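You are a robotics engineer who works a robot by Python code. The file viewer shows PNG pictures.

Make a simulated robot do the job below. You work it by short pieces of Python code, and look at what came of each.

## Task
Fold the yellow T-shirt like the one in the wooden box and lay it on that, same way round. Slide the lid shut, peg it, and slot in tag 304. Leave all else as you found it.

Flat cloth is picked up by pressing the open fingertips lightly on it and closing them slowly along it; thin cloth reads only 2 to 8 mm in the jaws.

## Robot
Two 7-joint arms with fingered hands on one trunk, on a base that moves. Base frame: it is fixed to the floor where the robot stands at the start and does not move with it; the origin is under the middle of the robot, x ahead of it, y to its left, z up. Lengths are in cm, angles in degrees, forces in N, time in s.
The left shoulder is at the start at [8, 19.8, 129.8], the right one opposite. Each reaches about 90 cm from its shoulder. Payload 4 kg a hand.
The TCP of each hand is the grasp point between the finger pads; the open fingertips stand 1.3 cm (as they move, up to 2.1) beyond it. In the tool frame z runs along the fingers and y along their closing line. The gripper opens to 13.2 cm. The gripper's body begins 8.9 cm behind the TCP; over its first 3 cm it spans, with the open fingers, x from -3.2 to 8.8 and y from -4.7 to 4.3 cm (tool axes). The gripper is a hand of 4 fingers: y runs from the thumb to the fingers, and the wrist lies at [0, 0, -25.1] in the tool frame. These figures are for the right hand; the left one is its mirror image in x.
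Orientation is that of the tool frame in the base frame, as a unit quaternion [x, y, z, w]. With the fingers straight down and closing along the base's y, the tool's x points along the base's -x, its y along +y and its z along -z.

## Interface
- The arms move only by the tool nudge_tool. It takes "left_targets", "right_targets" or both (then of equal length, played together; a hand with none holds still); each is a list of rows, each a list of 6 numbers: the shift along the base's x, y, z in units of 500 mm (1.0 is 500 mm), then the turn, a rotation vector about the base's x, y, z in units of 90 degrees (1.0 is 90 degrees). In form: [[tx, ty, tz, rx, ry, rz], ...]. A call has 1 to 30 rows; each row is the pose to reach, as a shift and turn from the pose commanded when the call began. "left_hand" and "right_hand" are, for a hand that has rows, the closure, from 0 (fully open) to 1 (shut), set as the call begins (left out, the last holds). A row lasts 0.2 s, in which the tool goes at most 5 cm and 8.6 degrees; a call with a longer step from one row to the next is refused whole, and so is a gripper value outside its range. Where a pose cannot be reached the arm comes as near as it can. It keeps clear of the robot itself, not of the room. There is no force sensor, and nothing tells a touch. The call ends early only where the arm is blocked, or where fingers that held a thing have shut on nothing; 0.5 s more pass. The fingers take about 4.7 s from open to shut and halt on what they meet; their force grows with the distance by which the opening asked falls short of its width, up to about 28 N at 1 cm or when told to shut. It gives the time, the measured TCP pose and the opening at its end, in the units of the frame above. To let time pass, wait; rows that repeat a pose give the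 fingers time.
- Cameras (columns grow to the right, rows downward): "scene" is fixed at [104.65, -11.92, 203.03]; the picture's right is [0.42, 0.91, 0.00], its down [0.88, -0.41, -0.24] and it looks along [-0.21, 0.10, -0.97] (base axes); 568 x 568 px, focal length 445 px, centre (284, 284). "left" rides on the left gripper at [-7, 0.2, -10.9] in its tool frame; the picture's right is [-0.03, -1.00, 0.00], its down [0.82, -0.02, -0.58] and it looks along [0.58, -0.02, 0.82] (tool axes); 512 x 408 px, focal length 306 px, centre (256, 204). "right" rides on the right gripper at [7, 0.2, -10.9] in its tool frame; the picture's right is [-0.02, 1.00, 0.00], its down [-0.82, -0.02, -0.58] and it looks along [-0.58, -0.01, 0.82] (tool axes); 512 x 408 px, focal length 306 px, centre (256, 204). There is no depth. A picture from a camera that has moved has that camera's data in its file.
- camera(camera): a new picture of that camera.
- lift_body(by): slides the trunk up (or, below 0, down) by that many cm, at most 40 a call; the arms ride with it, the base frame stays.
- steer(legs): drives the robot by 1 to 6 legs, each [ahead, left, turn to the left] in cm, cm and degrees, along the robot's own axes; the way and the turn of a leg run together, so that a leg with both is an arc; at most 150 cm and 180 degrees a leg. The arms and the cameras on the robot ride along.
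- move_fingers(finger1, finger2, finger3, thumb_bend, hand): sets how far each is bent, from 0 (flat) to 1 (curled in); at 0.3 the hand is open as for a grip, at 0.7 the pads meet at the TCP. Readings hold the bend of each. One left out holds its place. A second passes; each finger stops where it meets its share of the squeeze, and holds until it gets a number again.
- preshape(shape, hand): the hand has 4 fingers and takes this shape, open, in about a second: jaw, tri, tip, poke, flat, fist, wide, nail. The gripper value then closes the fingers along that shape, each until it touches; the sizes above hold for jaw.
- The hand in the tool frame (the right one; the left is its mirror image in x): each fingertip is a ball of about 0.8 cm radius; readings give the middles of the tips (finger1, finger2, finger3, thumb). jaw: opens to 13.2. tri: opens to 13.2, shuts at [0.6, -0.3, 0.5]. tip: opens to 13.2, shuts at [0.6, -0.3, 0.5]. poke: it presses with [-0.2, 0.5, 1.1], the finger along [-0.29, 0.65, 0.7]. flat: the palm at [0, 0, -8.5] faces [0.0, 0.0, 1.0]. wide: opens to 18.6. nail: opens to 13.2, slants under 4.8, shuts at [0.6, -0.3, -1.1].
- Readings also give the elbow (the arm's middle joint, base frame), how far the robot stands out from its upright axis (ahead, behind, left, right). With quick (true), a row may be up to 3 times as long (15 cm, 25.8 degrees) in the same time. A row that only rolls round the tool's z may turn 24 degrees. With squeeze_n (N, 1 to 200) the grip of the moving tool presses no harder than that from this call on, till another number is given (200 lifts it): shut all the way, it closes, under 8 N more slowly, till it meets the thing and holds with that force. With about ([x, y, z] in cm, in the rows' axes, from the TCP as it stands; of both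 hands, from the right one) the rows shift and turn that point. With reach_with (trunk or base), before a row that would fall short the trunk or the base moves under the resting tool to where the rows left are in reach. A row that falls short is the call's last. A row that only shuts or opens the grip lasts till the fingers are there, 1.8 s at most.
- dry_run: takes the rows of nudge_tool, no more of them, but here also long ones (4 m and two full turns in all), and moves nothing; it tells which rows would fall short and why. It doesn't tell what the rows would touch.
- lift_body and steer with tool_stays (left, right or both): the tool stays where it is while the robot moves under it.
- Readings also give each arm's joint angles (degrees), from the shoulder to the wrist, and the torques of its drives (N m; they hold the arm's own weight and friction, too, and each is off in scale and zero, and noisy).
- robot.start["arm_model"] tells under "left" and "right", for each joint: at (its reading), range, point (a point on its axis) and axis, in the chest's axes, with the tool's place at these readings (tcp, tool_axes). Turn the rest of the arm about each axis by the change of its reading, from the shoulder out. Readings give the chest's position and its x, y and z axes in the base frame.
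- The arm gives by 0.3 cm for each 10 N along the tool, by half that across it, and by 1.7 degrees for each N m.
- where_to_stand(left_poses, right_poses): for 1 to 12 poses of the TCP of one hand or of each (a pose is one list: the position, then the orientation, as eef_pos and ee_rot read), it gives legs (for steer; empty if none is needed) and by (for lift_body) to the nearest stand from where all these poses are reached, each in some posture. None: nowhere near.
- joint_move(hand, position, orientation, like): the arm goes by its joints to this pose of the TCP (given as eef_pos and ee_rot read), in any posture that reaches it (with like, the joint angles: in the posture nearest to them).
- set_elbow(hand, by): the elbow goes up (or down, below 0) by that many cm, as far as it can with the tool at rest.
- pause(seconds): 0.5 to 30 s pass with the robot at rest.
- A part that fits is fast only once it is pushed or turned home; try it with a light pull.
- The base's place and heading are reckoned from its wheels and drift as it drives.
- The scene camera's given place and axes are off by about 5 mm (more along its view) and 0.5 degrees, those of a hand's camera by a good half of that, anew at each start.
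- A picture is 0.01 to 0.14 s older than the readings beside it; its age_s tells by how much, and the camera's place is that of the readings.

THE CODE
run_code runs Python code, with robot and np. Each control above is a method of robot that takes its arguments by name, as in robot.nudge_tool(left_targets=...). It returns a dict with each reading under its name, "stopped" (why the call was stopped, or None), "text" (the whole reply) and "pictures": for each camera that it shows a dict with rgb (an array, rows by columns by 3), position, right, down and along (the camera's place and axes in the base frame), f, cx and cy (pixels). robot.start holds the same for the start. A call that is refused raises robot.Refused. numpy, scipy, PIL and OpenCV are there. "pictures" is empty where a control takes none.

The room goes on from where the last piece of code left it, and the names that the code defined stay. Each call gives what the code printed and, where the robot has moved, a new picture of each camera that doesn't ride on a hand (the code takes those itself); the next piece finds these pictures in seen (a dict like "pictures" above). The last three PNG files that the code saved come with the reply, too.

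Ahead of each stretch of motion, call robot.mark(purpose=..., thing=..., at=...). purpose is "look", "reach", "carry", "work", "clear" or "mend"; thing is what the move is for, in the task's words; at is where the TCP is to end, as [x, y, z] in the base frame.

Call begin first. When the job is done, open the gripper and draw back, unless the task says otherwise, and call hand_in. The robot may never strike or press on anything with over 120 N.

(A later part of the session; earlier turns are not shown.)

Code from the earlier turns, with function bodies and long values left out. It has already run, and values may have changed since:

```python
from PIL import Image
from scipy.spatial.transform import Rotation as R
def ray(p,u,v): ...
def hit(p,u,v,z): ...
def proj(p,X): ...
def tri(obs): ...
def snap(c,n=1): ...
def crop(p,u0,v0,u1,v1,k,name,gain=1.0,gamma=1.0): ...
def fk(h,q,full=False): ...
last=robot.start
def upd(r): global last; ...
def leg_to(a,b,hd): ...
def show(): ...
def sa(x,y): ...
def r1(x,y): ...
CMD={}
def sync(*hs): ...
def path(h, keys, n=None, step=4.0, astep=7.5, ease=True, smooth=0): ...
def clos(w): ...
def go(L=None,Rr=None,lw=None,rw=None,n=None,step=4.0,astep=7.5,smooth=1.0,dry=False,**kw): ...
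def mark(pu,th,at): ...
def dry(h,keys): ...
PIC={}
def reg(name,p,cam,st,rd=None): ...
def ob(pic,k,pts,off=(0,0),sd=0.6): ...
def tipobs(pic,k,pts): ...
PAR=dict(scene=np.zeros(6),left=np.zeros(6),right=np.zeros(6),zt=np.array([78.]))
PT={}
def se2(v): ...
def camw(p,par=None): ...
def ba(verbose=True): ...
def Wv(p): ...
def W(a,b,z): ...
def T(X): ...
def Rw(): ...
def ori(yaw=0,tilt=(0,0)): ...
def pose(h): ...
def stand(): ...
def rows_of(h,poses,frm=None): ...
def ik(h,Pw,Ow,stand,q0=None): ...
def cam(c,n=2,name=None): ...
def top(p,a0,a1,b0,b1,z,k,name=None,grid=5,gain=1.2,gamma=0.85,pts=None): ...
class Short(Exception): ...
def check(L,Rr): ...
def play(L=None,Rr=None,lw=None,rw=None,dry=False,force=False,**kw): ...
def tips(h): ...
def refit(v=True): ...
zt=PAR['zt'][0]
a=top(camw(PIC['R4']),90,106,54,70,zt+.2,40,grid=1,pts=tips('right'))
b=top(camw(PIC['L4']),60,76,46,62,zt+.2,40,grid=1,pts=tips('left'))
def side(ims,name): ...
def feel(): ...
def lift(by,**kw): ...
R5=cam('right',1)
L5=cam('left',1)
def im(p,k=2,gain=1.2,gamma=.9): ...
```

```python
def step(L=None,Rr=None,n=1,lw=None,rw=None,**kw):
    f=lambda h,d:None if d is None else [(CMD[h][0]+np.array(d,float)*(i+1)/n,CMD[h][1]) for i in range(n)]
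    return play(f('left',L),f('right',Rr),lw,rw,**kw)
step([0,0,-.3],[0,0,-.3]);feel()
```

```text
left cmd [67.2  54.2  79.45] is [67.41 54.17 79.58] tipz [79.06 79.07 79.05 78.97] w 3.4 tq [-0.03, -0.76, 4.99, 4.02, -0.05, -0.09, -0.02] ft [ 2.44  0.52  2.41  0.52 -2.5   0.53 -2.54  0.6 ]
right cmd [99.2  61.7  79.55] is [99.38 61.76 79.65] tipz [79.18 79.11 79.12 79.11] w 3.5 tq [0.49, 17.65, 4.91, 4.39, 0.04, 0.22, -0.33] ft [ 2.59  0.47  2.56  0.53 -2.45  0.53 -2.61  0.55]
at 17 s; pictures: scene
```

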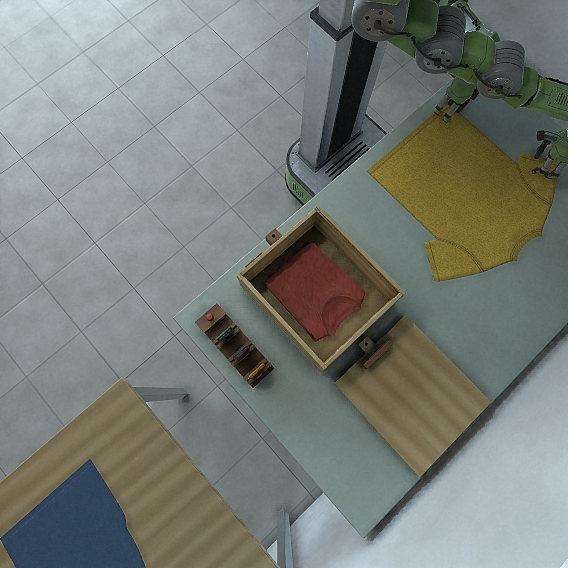

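```python
def pinch(dl,dr,n=6,extra=2):
    f=lambda h,d:None if d is None else [(CMD[h][0]+np.array(d,float)*min(1,(i+1)/n),CMD[h][1]) for i in range(n+extra)]
    return play(f('left',dl),f('right',dr),0 if dl is not None else None,0 if dr is not None else None)
def both(name='a.png',k=1.7):
    global LL,RR
    RR=cam('right',1);LL=cam('left',1);side([im(LL,k),im(RR,k)],name)
mark('work','yellow T-shirt',(100,60.4,79.6))
pinch([0,-1.5,0],[.54*1.5,-.84*1.5,0]);feel();both()
```

```text
left off by [ 0.23 -0.01  0.24] 0.4
right off by [0.27 0.15 0.25] 0.1
left cmd [67.2  52.7  79.45] is [67.43 52.69 79.69] tipz [79.17 79.11 78.96 79.06] w 0.0 tq [-1.22, -0.54, 4.46, 3.34, 0.26, 0.28, -0.04] ft [ 1.1   0.51  0.93  0.59 -0.81  0.74 -0.61  0.62]
right cmd [100.01  60.44  79.55] is [100.28  60.59  79.8 ] tipz [79.21 79.15 79.11 79.21] w 0.0 tq [0.08, 15.56, 4.63, 4.25, -0.03, 0.18, -0.29] ft [ 1.02  0.59  1.01  0.65 -0.57  0.69 -0.66  0.59]
at 19 s; pictures: scene, a.png
```

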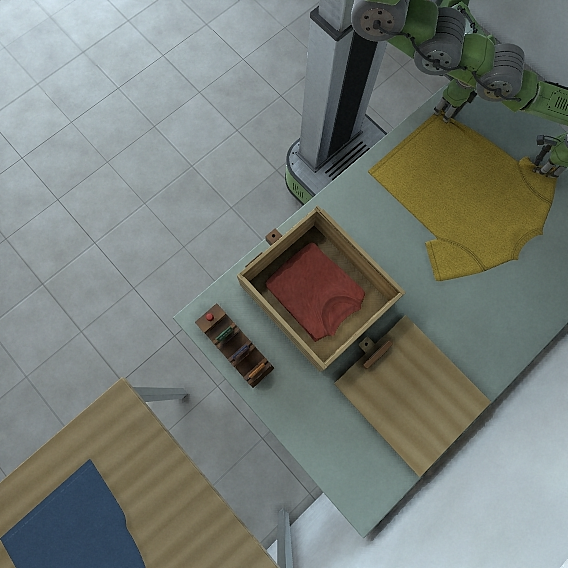

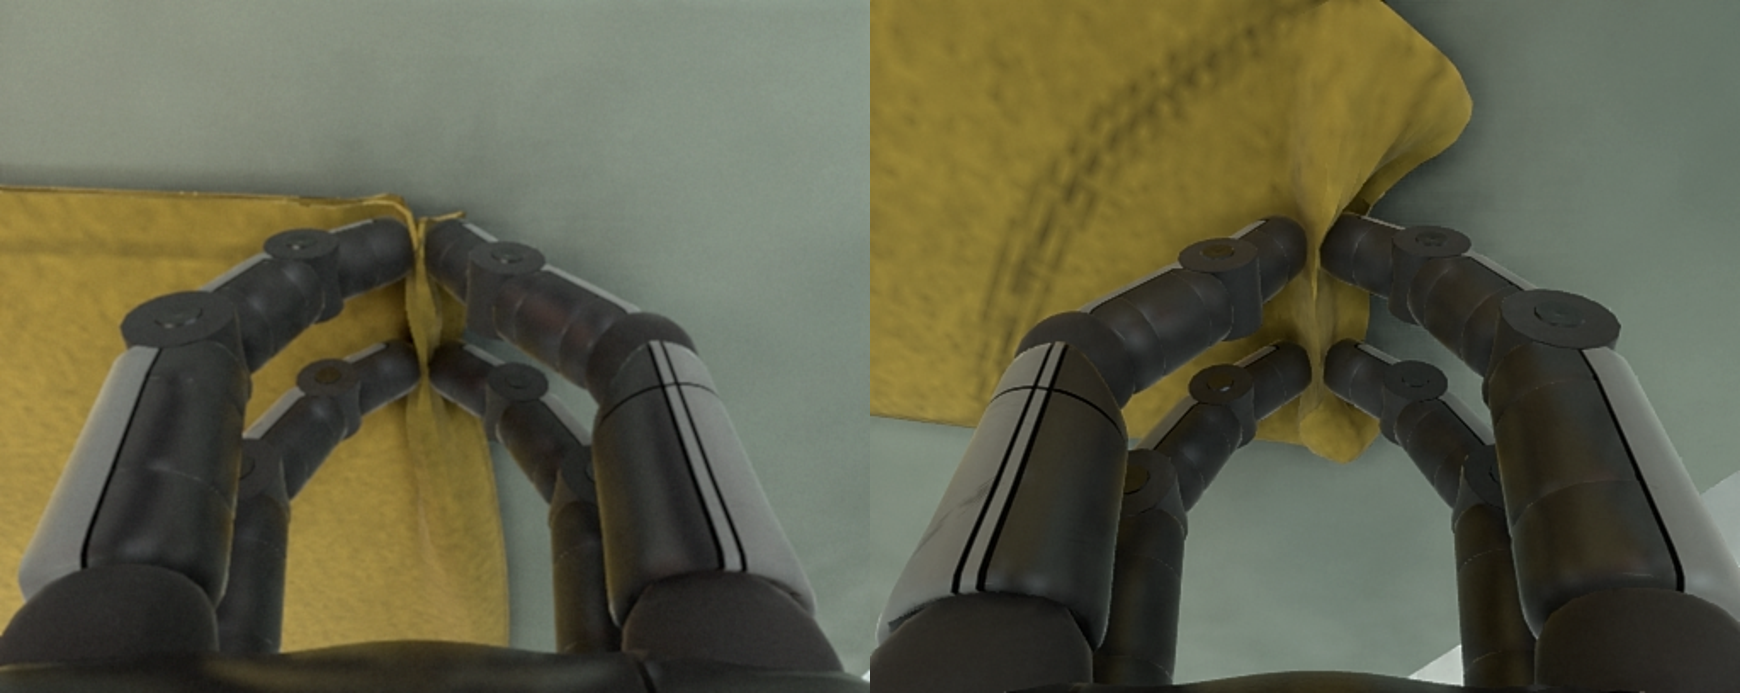

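```python
def flap_poses(h,sg,bf,bend,H,zend,psi_end,phis,p0=None,o0=None,beta=0):
    # sg=+1: left side (outward +b).  beta: slant of the pinch line.  returns TCP poses
    p0=CMD[h][0] if p0 is None else p0;o0=CMD[h][1] if o0 is None else o0
    c0=p0+o0.apply([0,0,.6]);cb,sb=np.cos(np.radians(beta)),np.sin(np.radians(beta))
    def frame(ph):
        f=np.radians(ph);e=np.array([cb,sg*sb*np.cos(f),sb*np.sin(f)]);n=np.array([-sb,sg*cb*np.cos(f),cb*np.sin(f)]);m=np.array([0,-sg*np.sin(f),np.cos(f)])
        ps=np.radians(np.interp(ph,[0,90,180],[90,0,psi_end]));u=n*np.cos(ps)+m*np.sin(ps)
        return np.stack([e,np.cross(u,e),u],1)
    F0=frame(0);out=[]
    for ph in phis:
        o=R.from_matrix(frame(ph)@F0.T)*o0;f=np.radians(ph);w=(1-np.cos(f))/2
        c=np.array([c0[0],c0[1]+(bend-c0[1])*w,c0[2]+(zend-c0[2])*w+H*np.sin(f)])
        out.append((c-o.apply([0,0,.6]),o))
    return out
G0={h:CMD[h] for h in CMD}
def fl(phis): return (flap_poses('left',1,48.5,45.0,3.0,80.3,-70,phis,*G0['left']),flap_poses('right',1,48.5,37.3,9.3,80.3,-55,phis,*G0['right'],beta=33))
L,Rr_=fl(np.linspace(0,180,21)[1:]);play(L,Rr_,dry=True)
for x in Rr_[::3]:print(x[0],x[1].apply([0,0,-1]))
```

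```text
20 rows: every row is in reach
[99.96 60.28 81.01] [-0.09 -0.02  1.  ]
[99.82 58.18 85.11] [-0.32 -0.08  0.94]
[99.72 54.08 88.13] [-0.49 -0.07  0.87]
[99.68 48.87 89.43] [-0.54 -0.    0.84]
[99.7  43.55 88.73] [-0.52 -0.11  0.85]
[99.74 39.36 86.15] [-0.46 -0.25  0.85]
[99.8  37.19 82.25] [-0.35 -0.42  0.84]
at 19 s; pictures: scene
```

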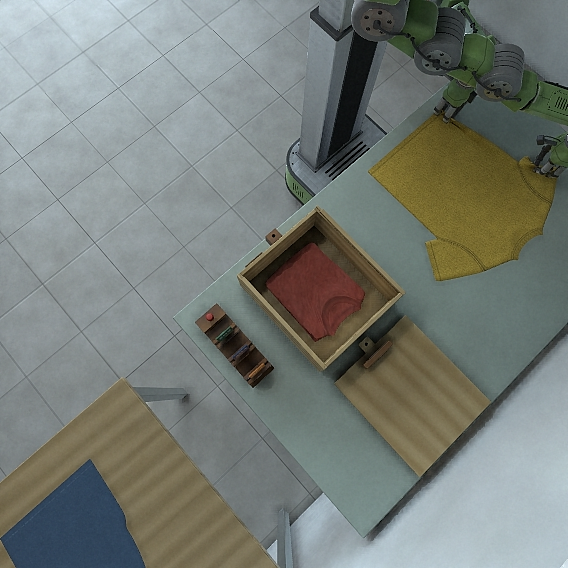

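```python
def intool(h,p,u,v,x):
    P,O=pose(h);o,d=ray(p,u,v);o=O.inv().apply(o-P);d=O.inv().apply(d);return o+d*(x-o[0])/d[0]
for nm,(x,y) in dict(dip=(1430-870,240),pip=(1560-870,315),dipT=(1218-870,250)).items(): print(nm,intool('right',RR,x/1.7,y/1.7,2.75))
def fl(phis): return (flap_poses('left',1,48.5,45.0,3.0,80.0,-90,phis,*G0['left']),flap_poses('right',1,48.5,37.3,9.3,80.3,-60,phis,*G0['right'],beta=33))
phis=np.r_[4,np.arange(12,150,9.5),152,155]
L,Rr_=fl(phis)
mark('work','yellow T-shirt',Rr_[-1][0])
play(L,Rr_);show();both()
def sc(a0=56,a1=122,b0=8,b1=78,z=78.6,k=16,name='b.png',grid=5,n=2,**kw):
    global SS
    SS=cam('scene',n);return top(SS,a0,a1,b0,b1,z,k,name,grid,**kw)
sc();
```

```text
dip [ 2.75  2.52 -1.45]
pip [ 2.75  3.93 -4.35]
dipT [ 2.75 -1.67 -1.67]
t 24.1 stand [ 42.51  44.8    0.04 126.87]
left [67.39 45.26 81.76] w 0.0 q [-49.9, -42.0, 55.6, 98.2, 58.5, -146.1, 18.4] bend [0.69, 0.69, 0.7, 0.7]
right [99.97 38.27 84.63] w 0.0 q [-8.9, -4.4, 35.7, 82.9, 45.3, -106.9, -17.3] bend [0.69, 0.69, 0.71, 0.7]
at 25 s; pictures: scene, a.png, b.png
```

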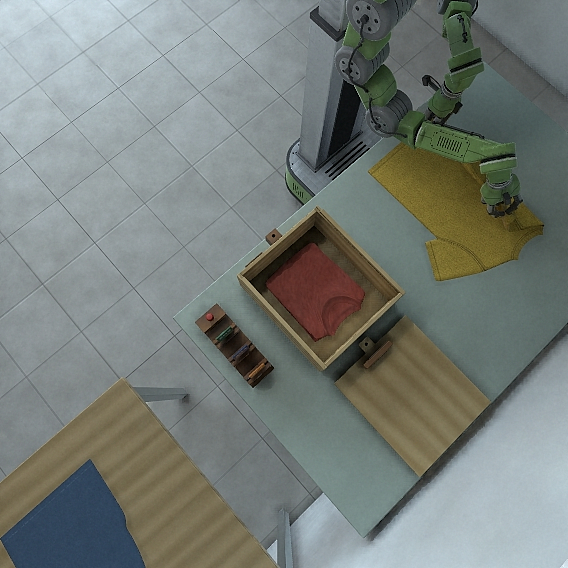

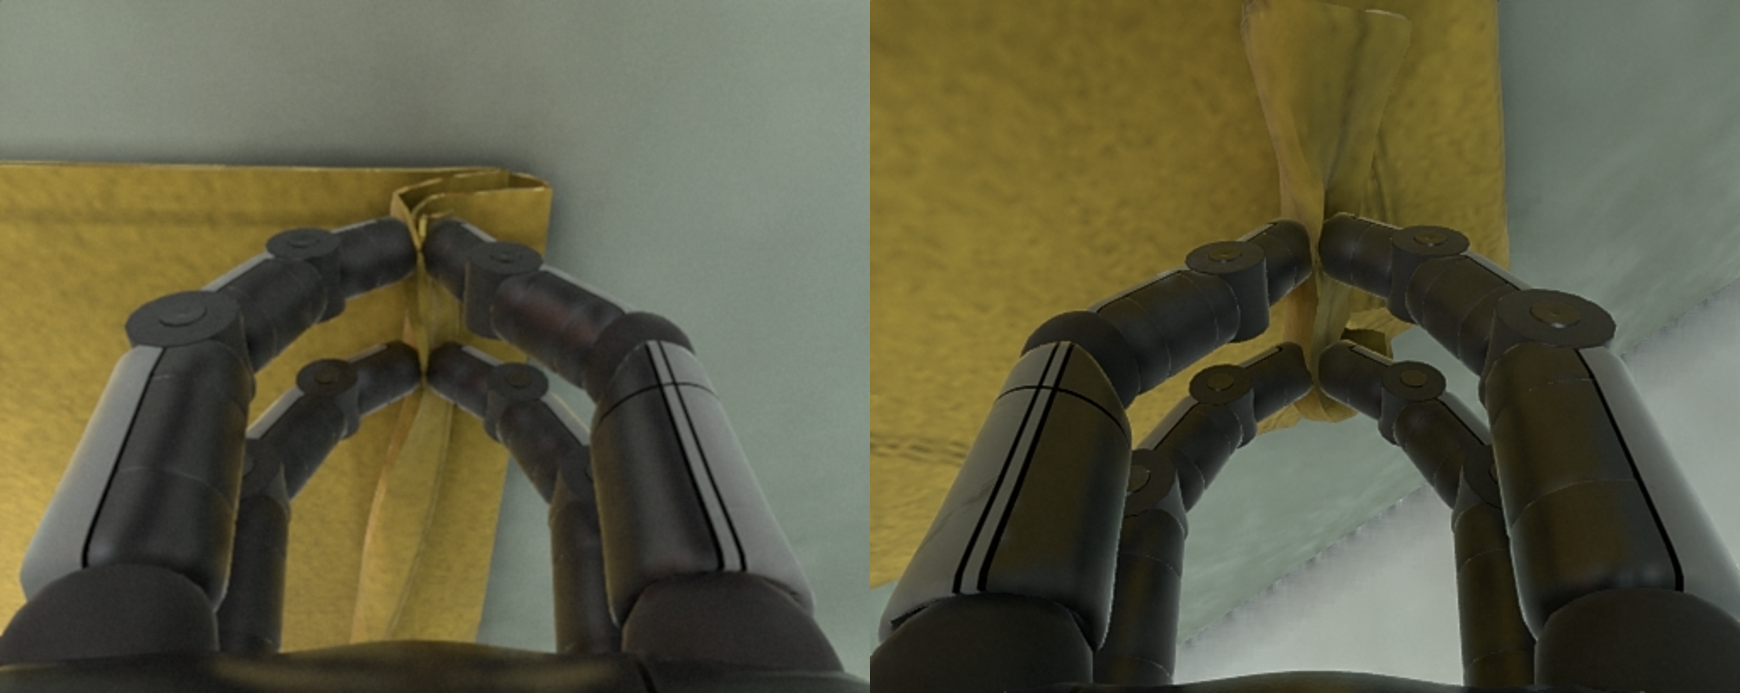

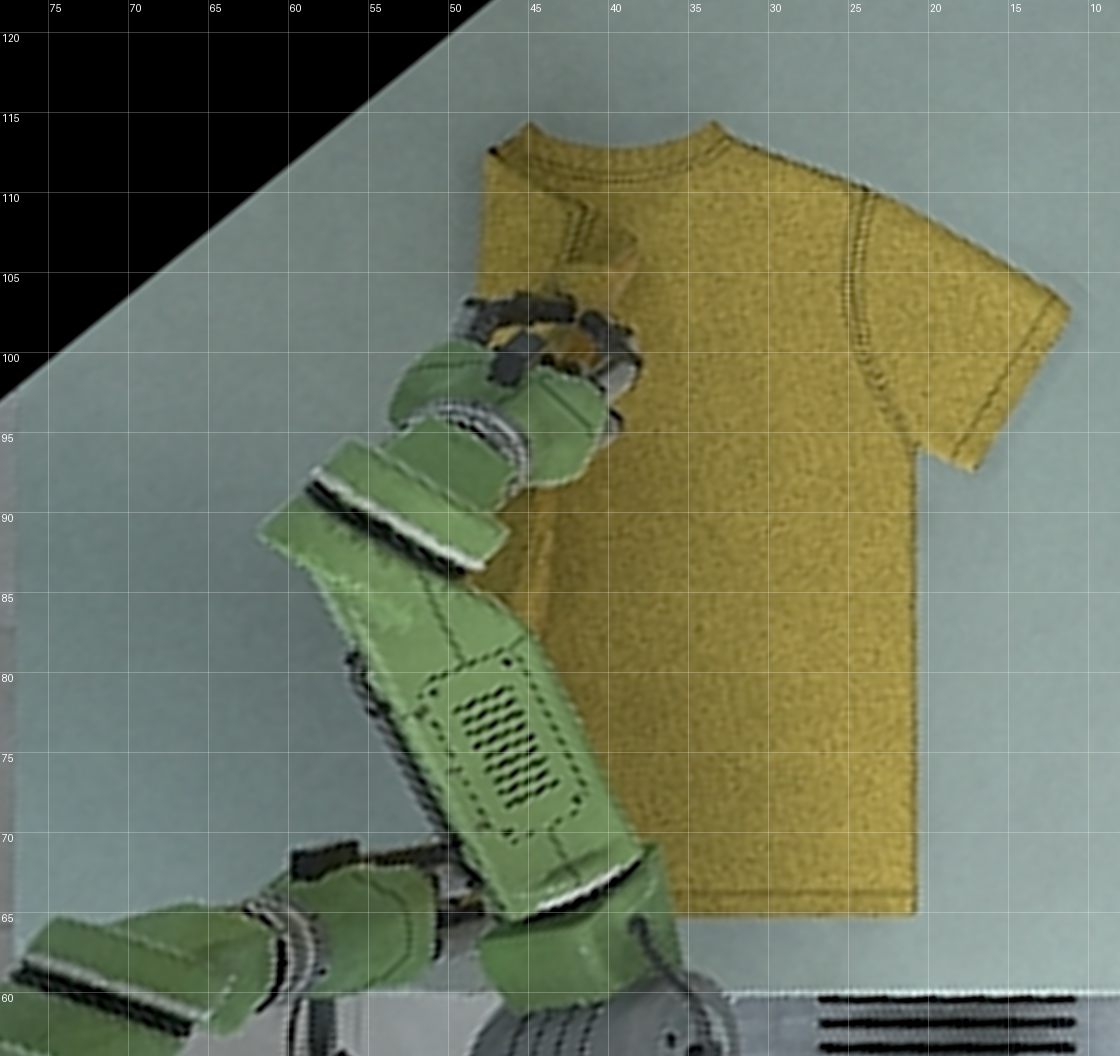

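```python
a=top(LL,60,100,34,56,78.9,24,grid=2,pts=tips('left'));b=top(RR,78,118,34,56,78.9,24,grid=2,pts=tips('right'));side([a,b],'a.png')
crop(LL,170,70,350,260,6,'b.png',1.2,.9)
```

```text
at 25 s; pictures: a.png, b.png
```

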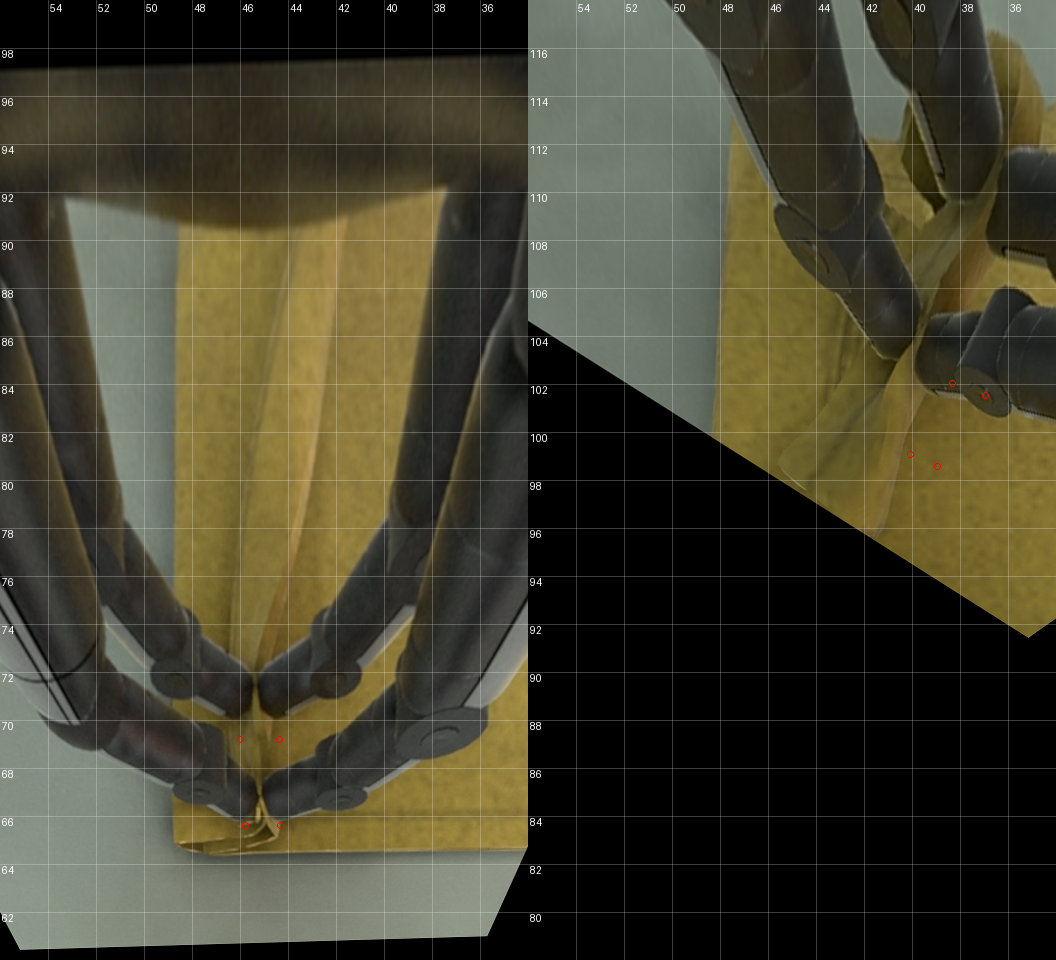

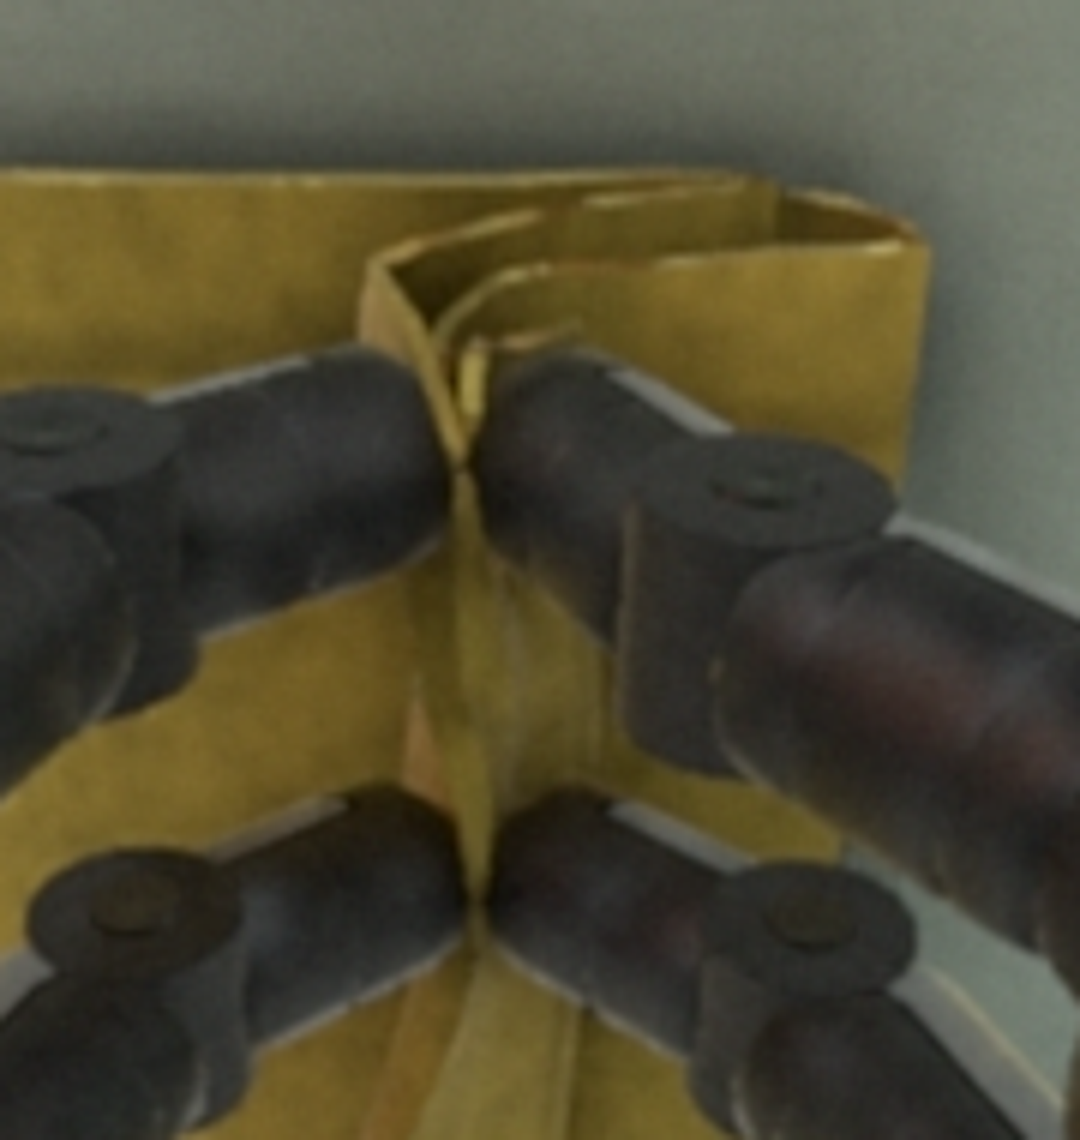

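```python
Le=flap_poses('left',1,48.5,45.0,3.0,80.3,-85,[180],*G0['left'])[0]
Re=flap_poses('right',1,48.5,38.2,9.3,80.8,-50,[180],*G0['right'],beta=33)[0]
mark('work','yellow T-shirt',Re[0])
go(L=[Le],Rr=[Re],n=5)
mark('clear','yellow T-shirt',Re[0]+[0,-1,1])
step([0,-.6,.3],[-.3,-.6,.9],n=5,lw=3.5,rw=3.5);show();both();sc();
```

```text
t 28.5 stand [ 42.51  44.8    0.04 126.87]
left [67.41 44.34 81.12] w 3.7 q [-53.7, -39.7, 59.6, 89.6, 58.9, -150.3, 24.5] bend [0.59, 0.59, 0.59, 0.59]
right [99.7  37.29 82.05] w 3.55 q [2.6, -3.8, 31.5, 77.4, 65.1, -100.5, -26.0] bend [0.59, 0.59, 0.59, 0.59]
at 29 s; pictures: scene, a.png, b.png
```

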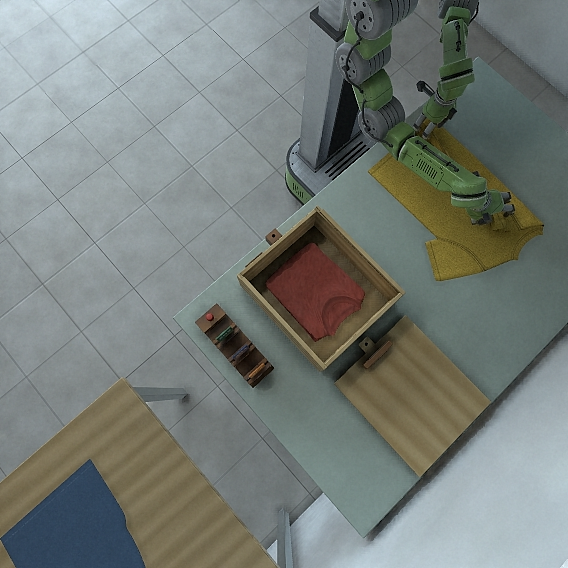

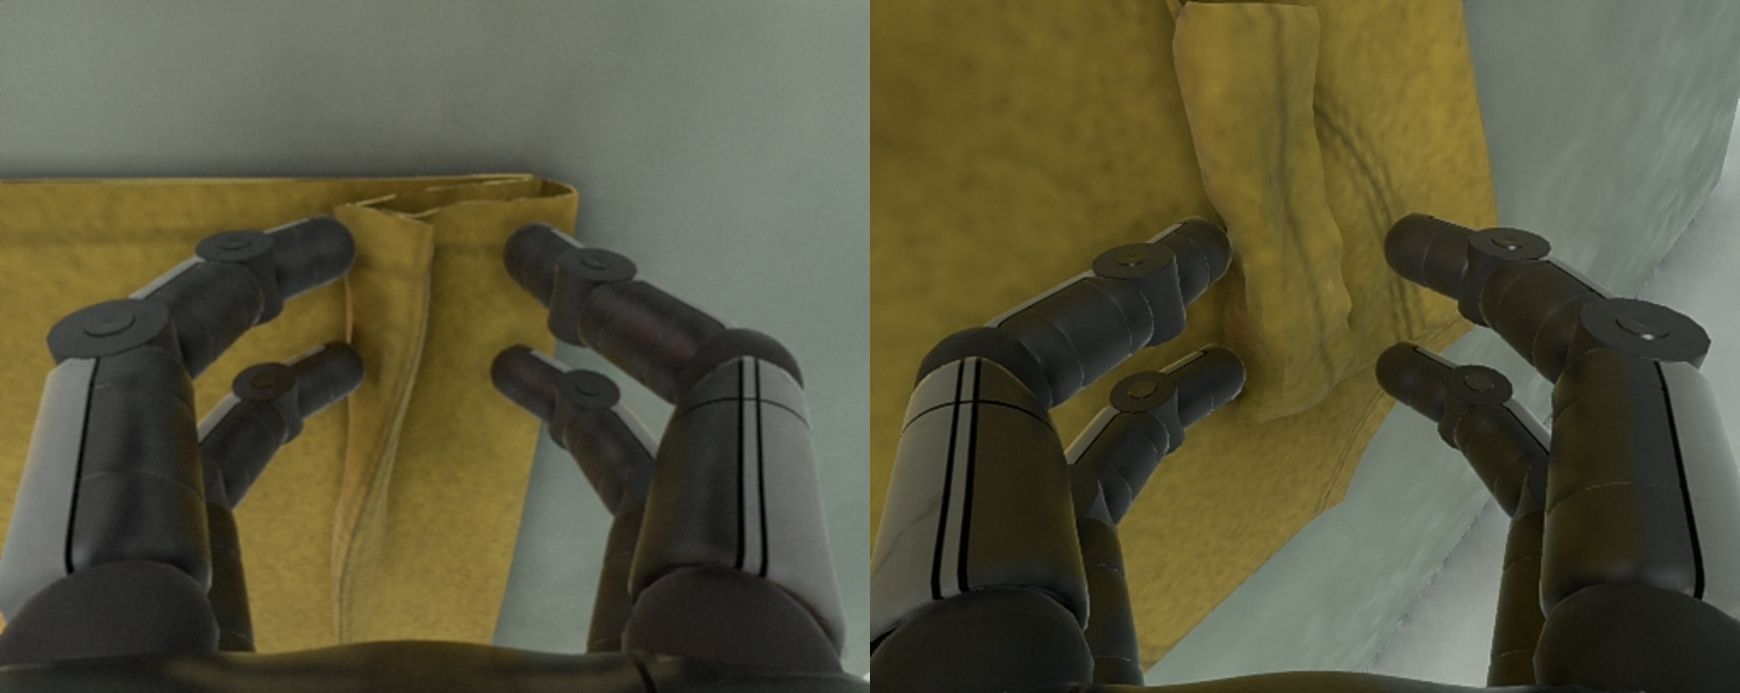

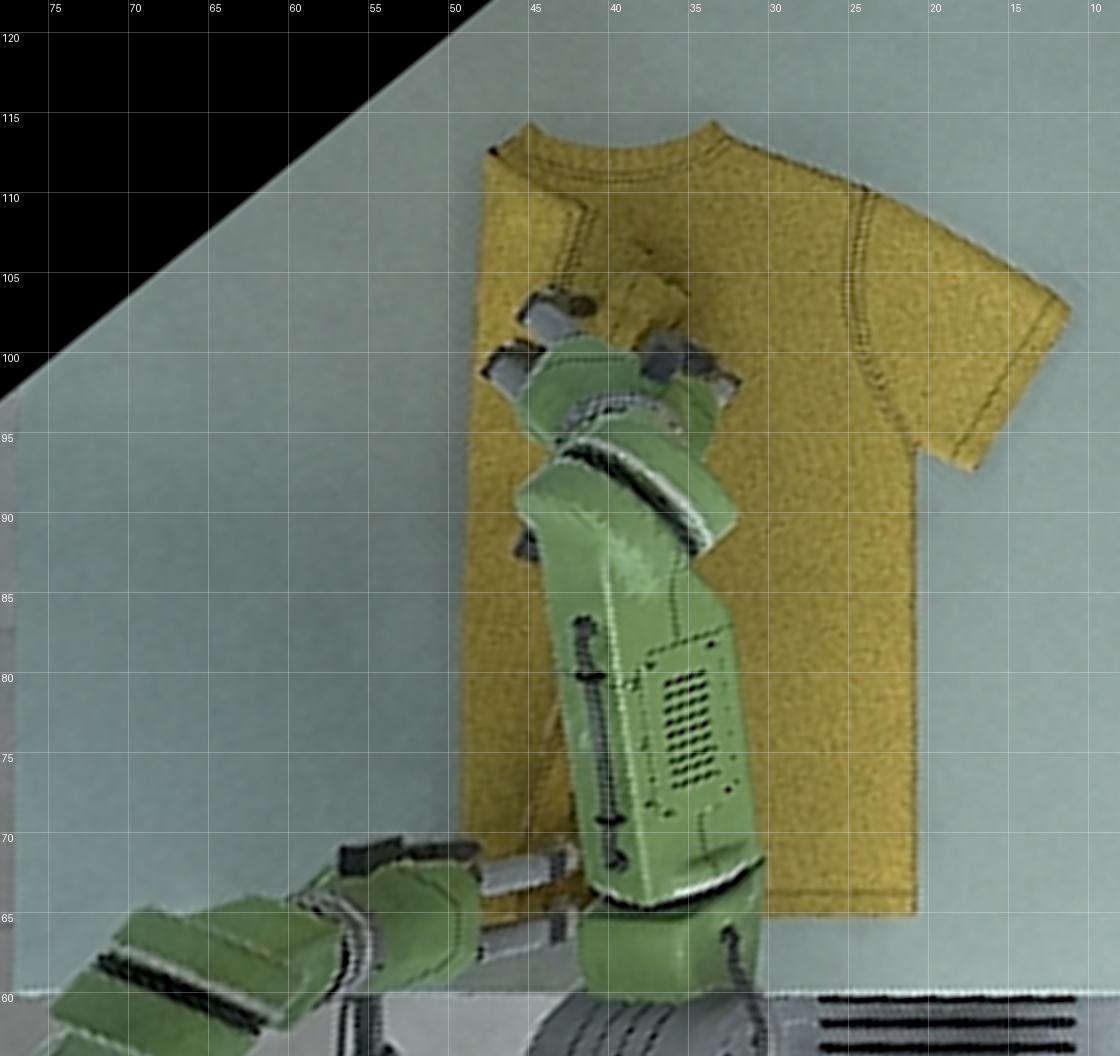

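```python
a=top(LL,60,90,34,56,79.9,30,grid=2,pts=tips('left'));b=top(RR,86,116,28,52,79.9,30,grid=2,pts=tips('right'));side([a,b],'a.png')
print(tips('left'),tips('right'))
side([im(dict(rgb=LL['rgb'][80:260,170:350]),5),im(dict(rgb=RR['rgb'][0:290,140:380]),3.2)],'b.png')
```

```text
[[65.62 41.76 80.36]
 [69.15 41.7  80.36]
 [69.18 47.08 80.92]
 [65.59 47.   80.93]] [[ 99.49  40.18  83.39]
 [102.45  38.27  83.35]
 [100.29  34.93  79.93]
 [ 97.36  36.96  79.93]]
at 29 s; pictures: a.png, b.png
```

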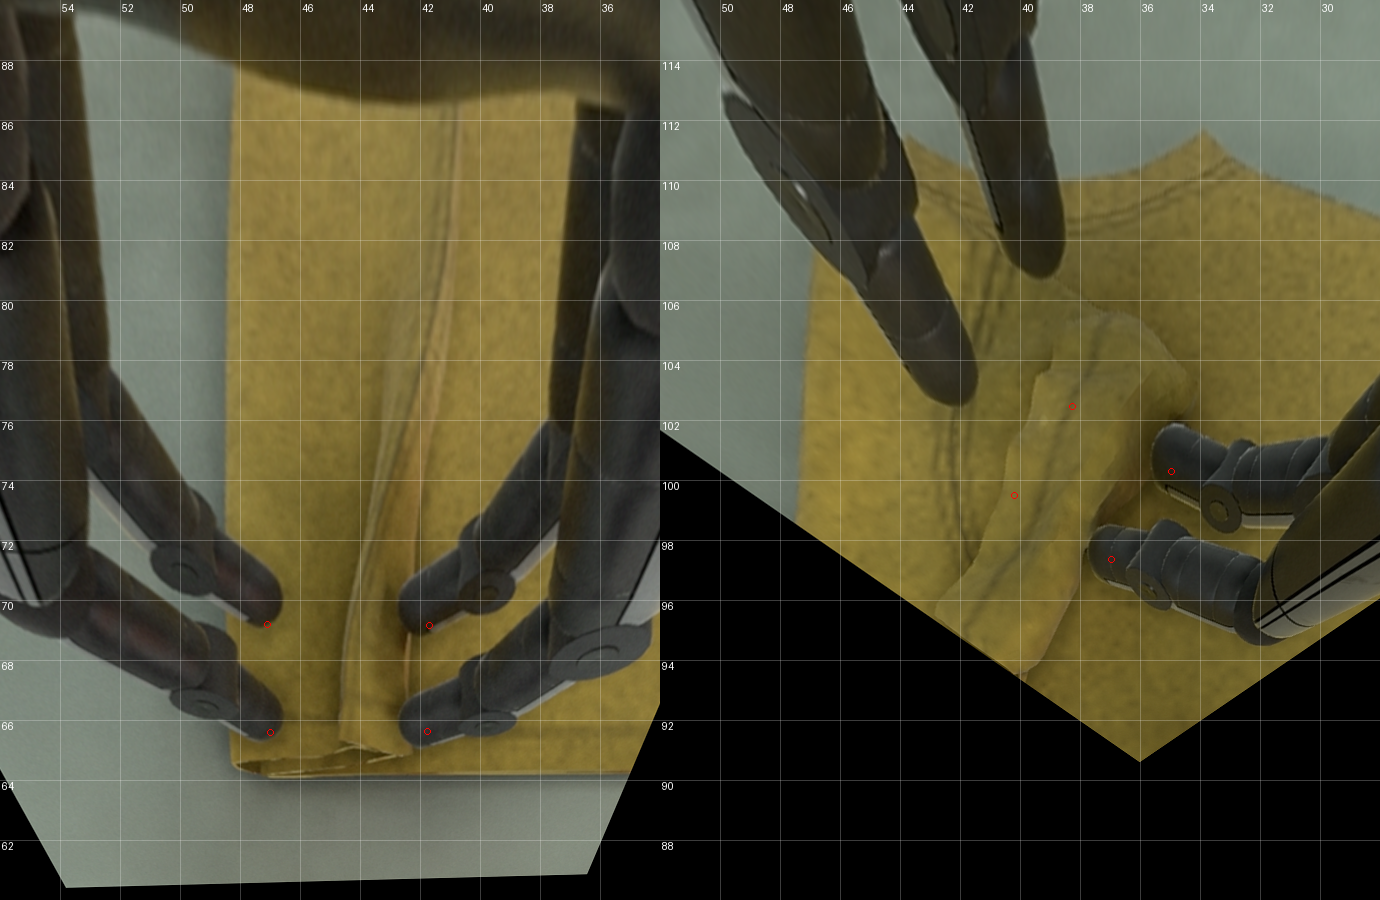

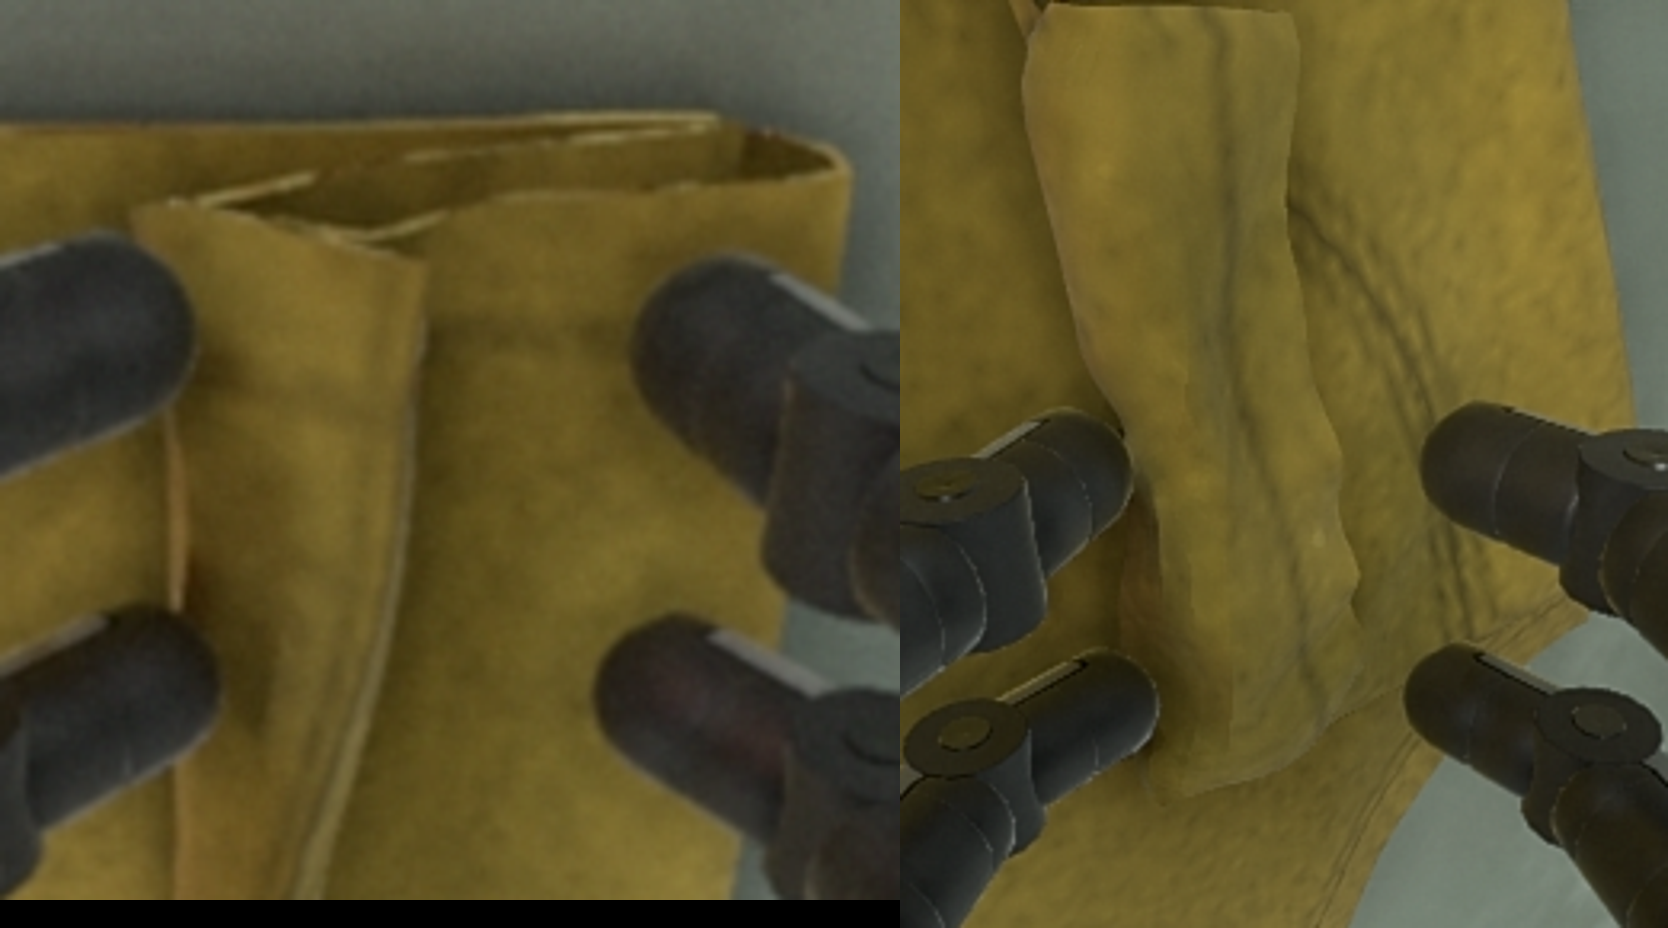

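```python
def at(p,o,tp): return (np.array(p,float)-o.apply(tp),o)
def lean(o,d,deg):
    # lean the hand so that its wrist moves toward horizontal direction d
    d=np.array([d[0],d[1],0.]);d/=np.linalg.norm(d);return R.from_rotvec(np.cross([0,0,1],d)*np.radians(deg))*o
oL=lean(ori(-180),(0,1),18);oR=lean(ori(-28),(.47,.88),8)
tL=[0,-2.6,.53];tR=[0,2.6,.53]
d=np.array([-.47,-.88,0]);c=np.array([101.0,41.5,79.75])
KL=[at((67.6,46.3,80.15),oL,tL),at((67.6,42.5,79.9),oL,tL),at((67.6,39.8,80.1),oL,tL),at((68,39,84),oL,tL)]
KR=[at(c+[0,0,1.5],lean(ori(-30),(.47,.88),-5),tR),at(c,oR,tR),at(c+4*d,oR,tR),at(c+8.5*d+[0,0,.2],oR,tR),at(c+10*d+[0,0,5],oR,tR)]
def chain(h,segs):
    # segs: list of (keys,n); returns poses without stopping between the parts
    sv=CMD[h];out=[]
    for K,n in segs:
        out+=path(h,K,n,ease=False);CMD[h]=out[-1]
    CMD[h]=sv;return out
L=chain('left',[(KL[:1],7),(KL[1:3],8),(KL[3:],3)]);Rr_=chain('right',[(KR[:2],7),(KR[2:4],8),(KR[4:],3)])
mark('work','yellow T-shirt',Rr_[-1][0])
play(L,Rr_);show();both();sc();
```

```text
t 32.6 stand [ 42.51  44.8    0.04 126.87]
left [68.17 36.7  85.23] w 3.65 q [-49.6, -36.1, 52.5, 101.3, 59.2, -130.5, 11.0] bend [0.59, 0.59, 0.6, 0.59]
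right [95.32 30.48 85.52] w 3.5 q [-9.8, 2.9, 53.9, 52.3, 55.5, -150.7, 8.1] bend [0.59, 0.59, 0.59, 0.6]
at 33 s; pictures: scene, a.png, b.png
```

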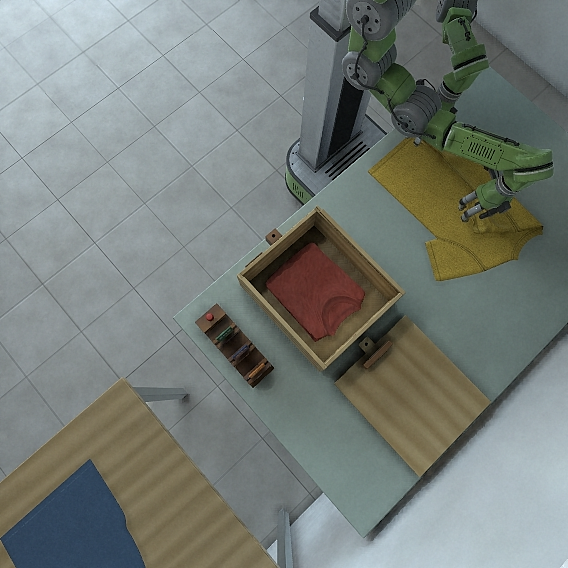

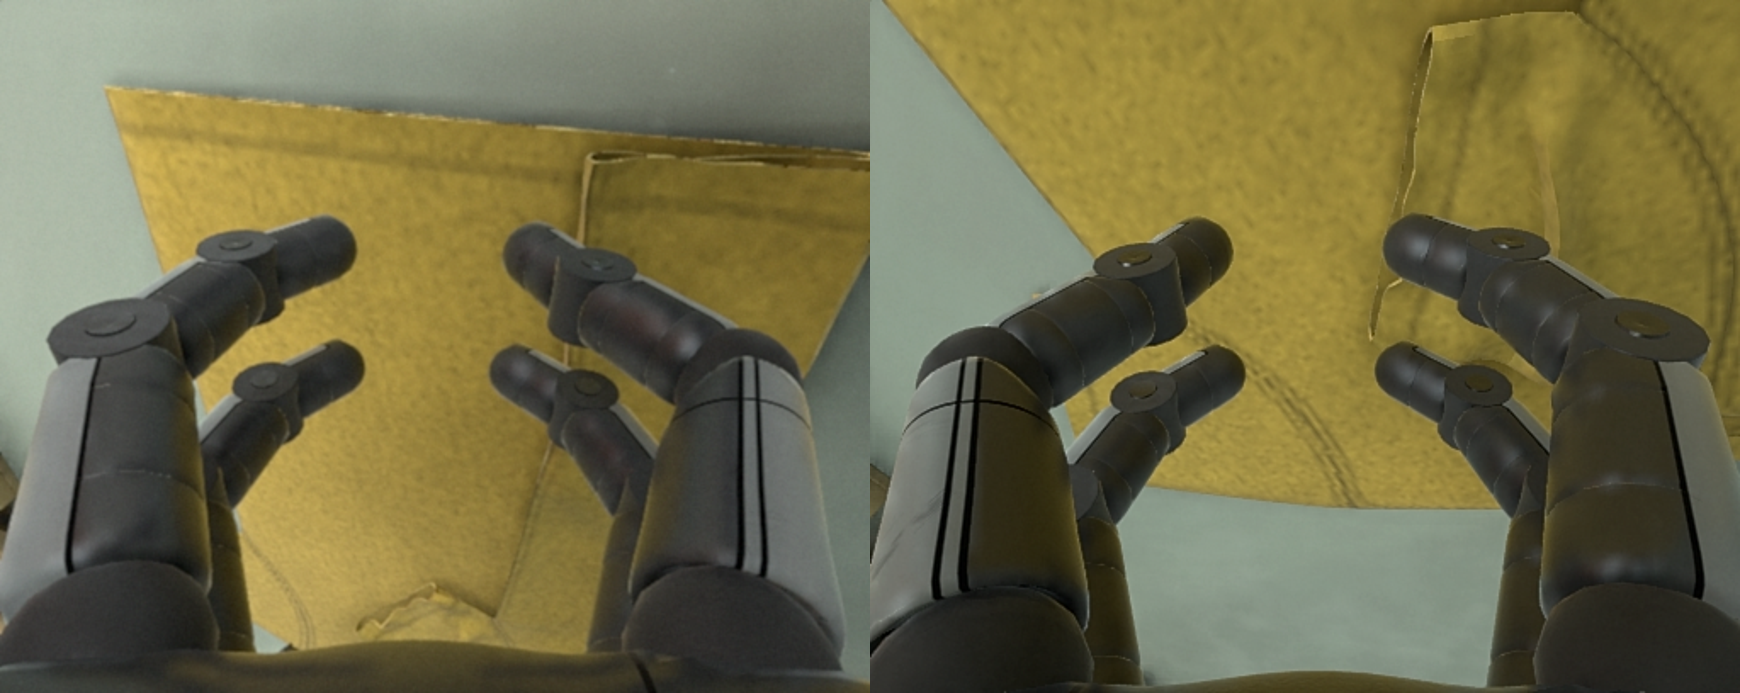

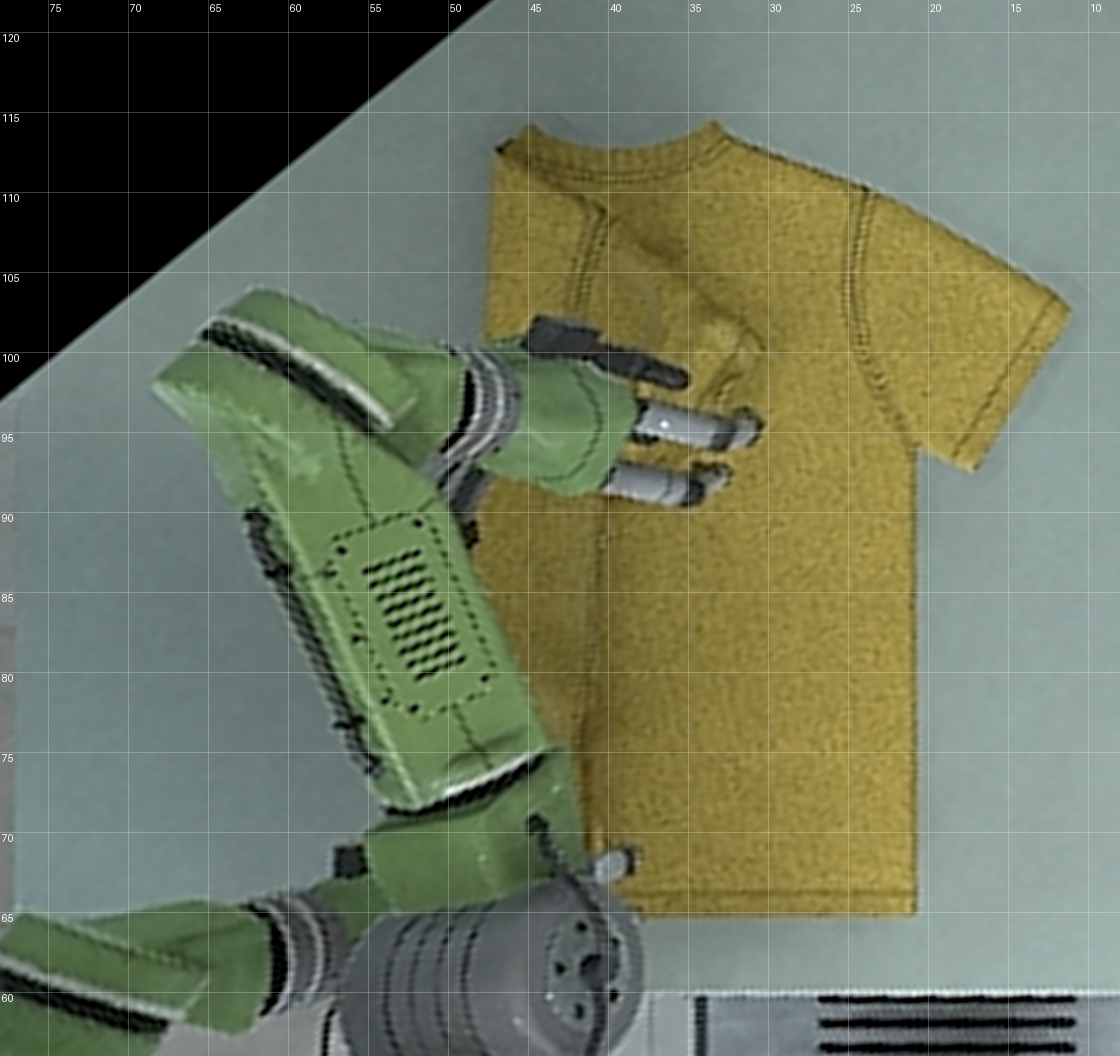

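```python
KL=[((74,47,86),lean(ori(-180),(0,1),12)),((88,50,86),ori(-185)),((99,45,85),ori(-190))]
KR=[((90,23,86),ori(-15)),((76,23,85),ori(0)),((68,28,84),ori(0))]
mark('reach','yellow T-shirt',KL[-1][0])
go(L=KL,Rr=KR,smooth=3);show();both();sc();
a=top(LL,88,118,26,56,78.8,30,'c.png',grid=2,pts=tips('left'))
```

```text
t 35.7 stand [ 42.51  44.8    0.04 126.9 ]
left [99.17 45.03 84.94] w 3.65 q [-22.5, 20.2, 38.9, 46.2, 48.8, -133.1, -28.6] bend [0.59, 0.59, 0.6, 0.59]
right [68.12 28.   83.93] w 3.5 q [-8.7, -55.8, 50.5, 118.5, 61.1, -149.4, -20.1] bend [0.59, 0.59, 0.59, 0.6]
at 36 s; pictures: scene, a.png, b.png, c.png
```

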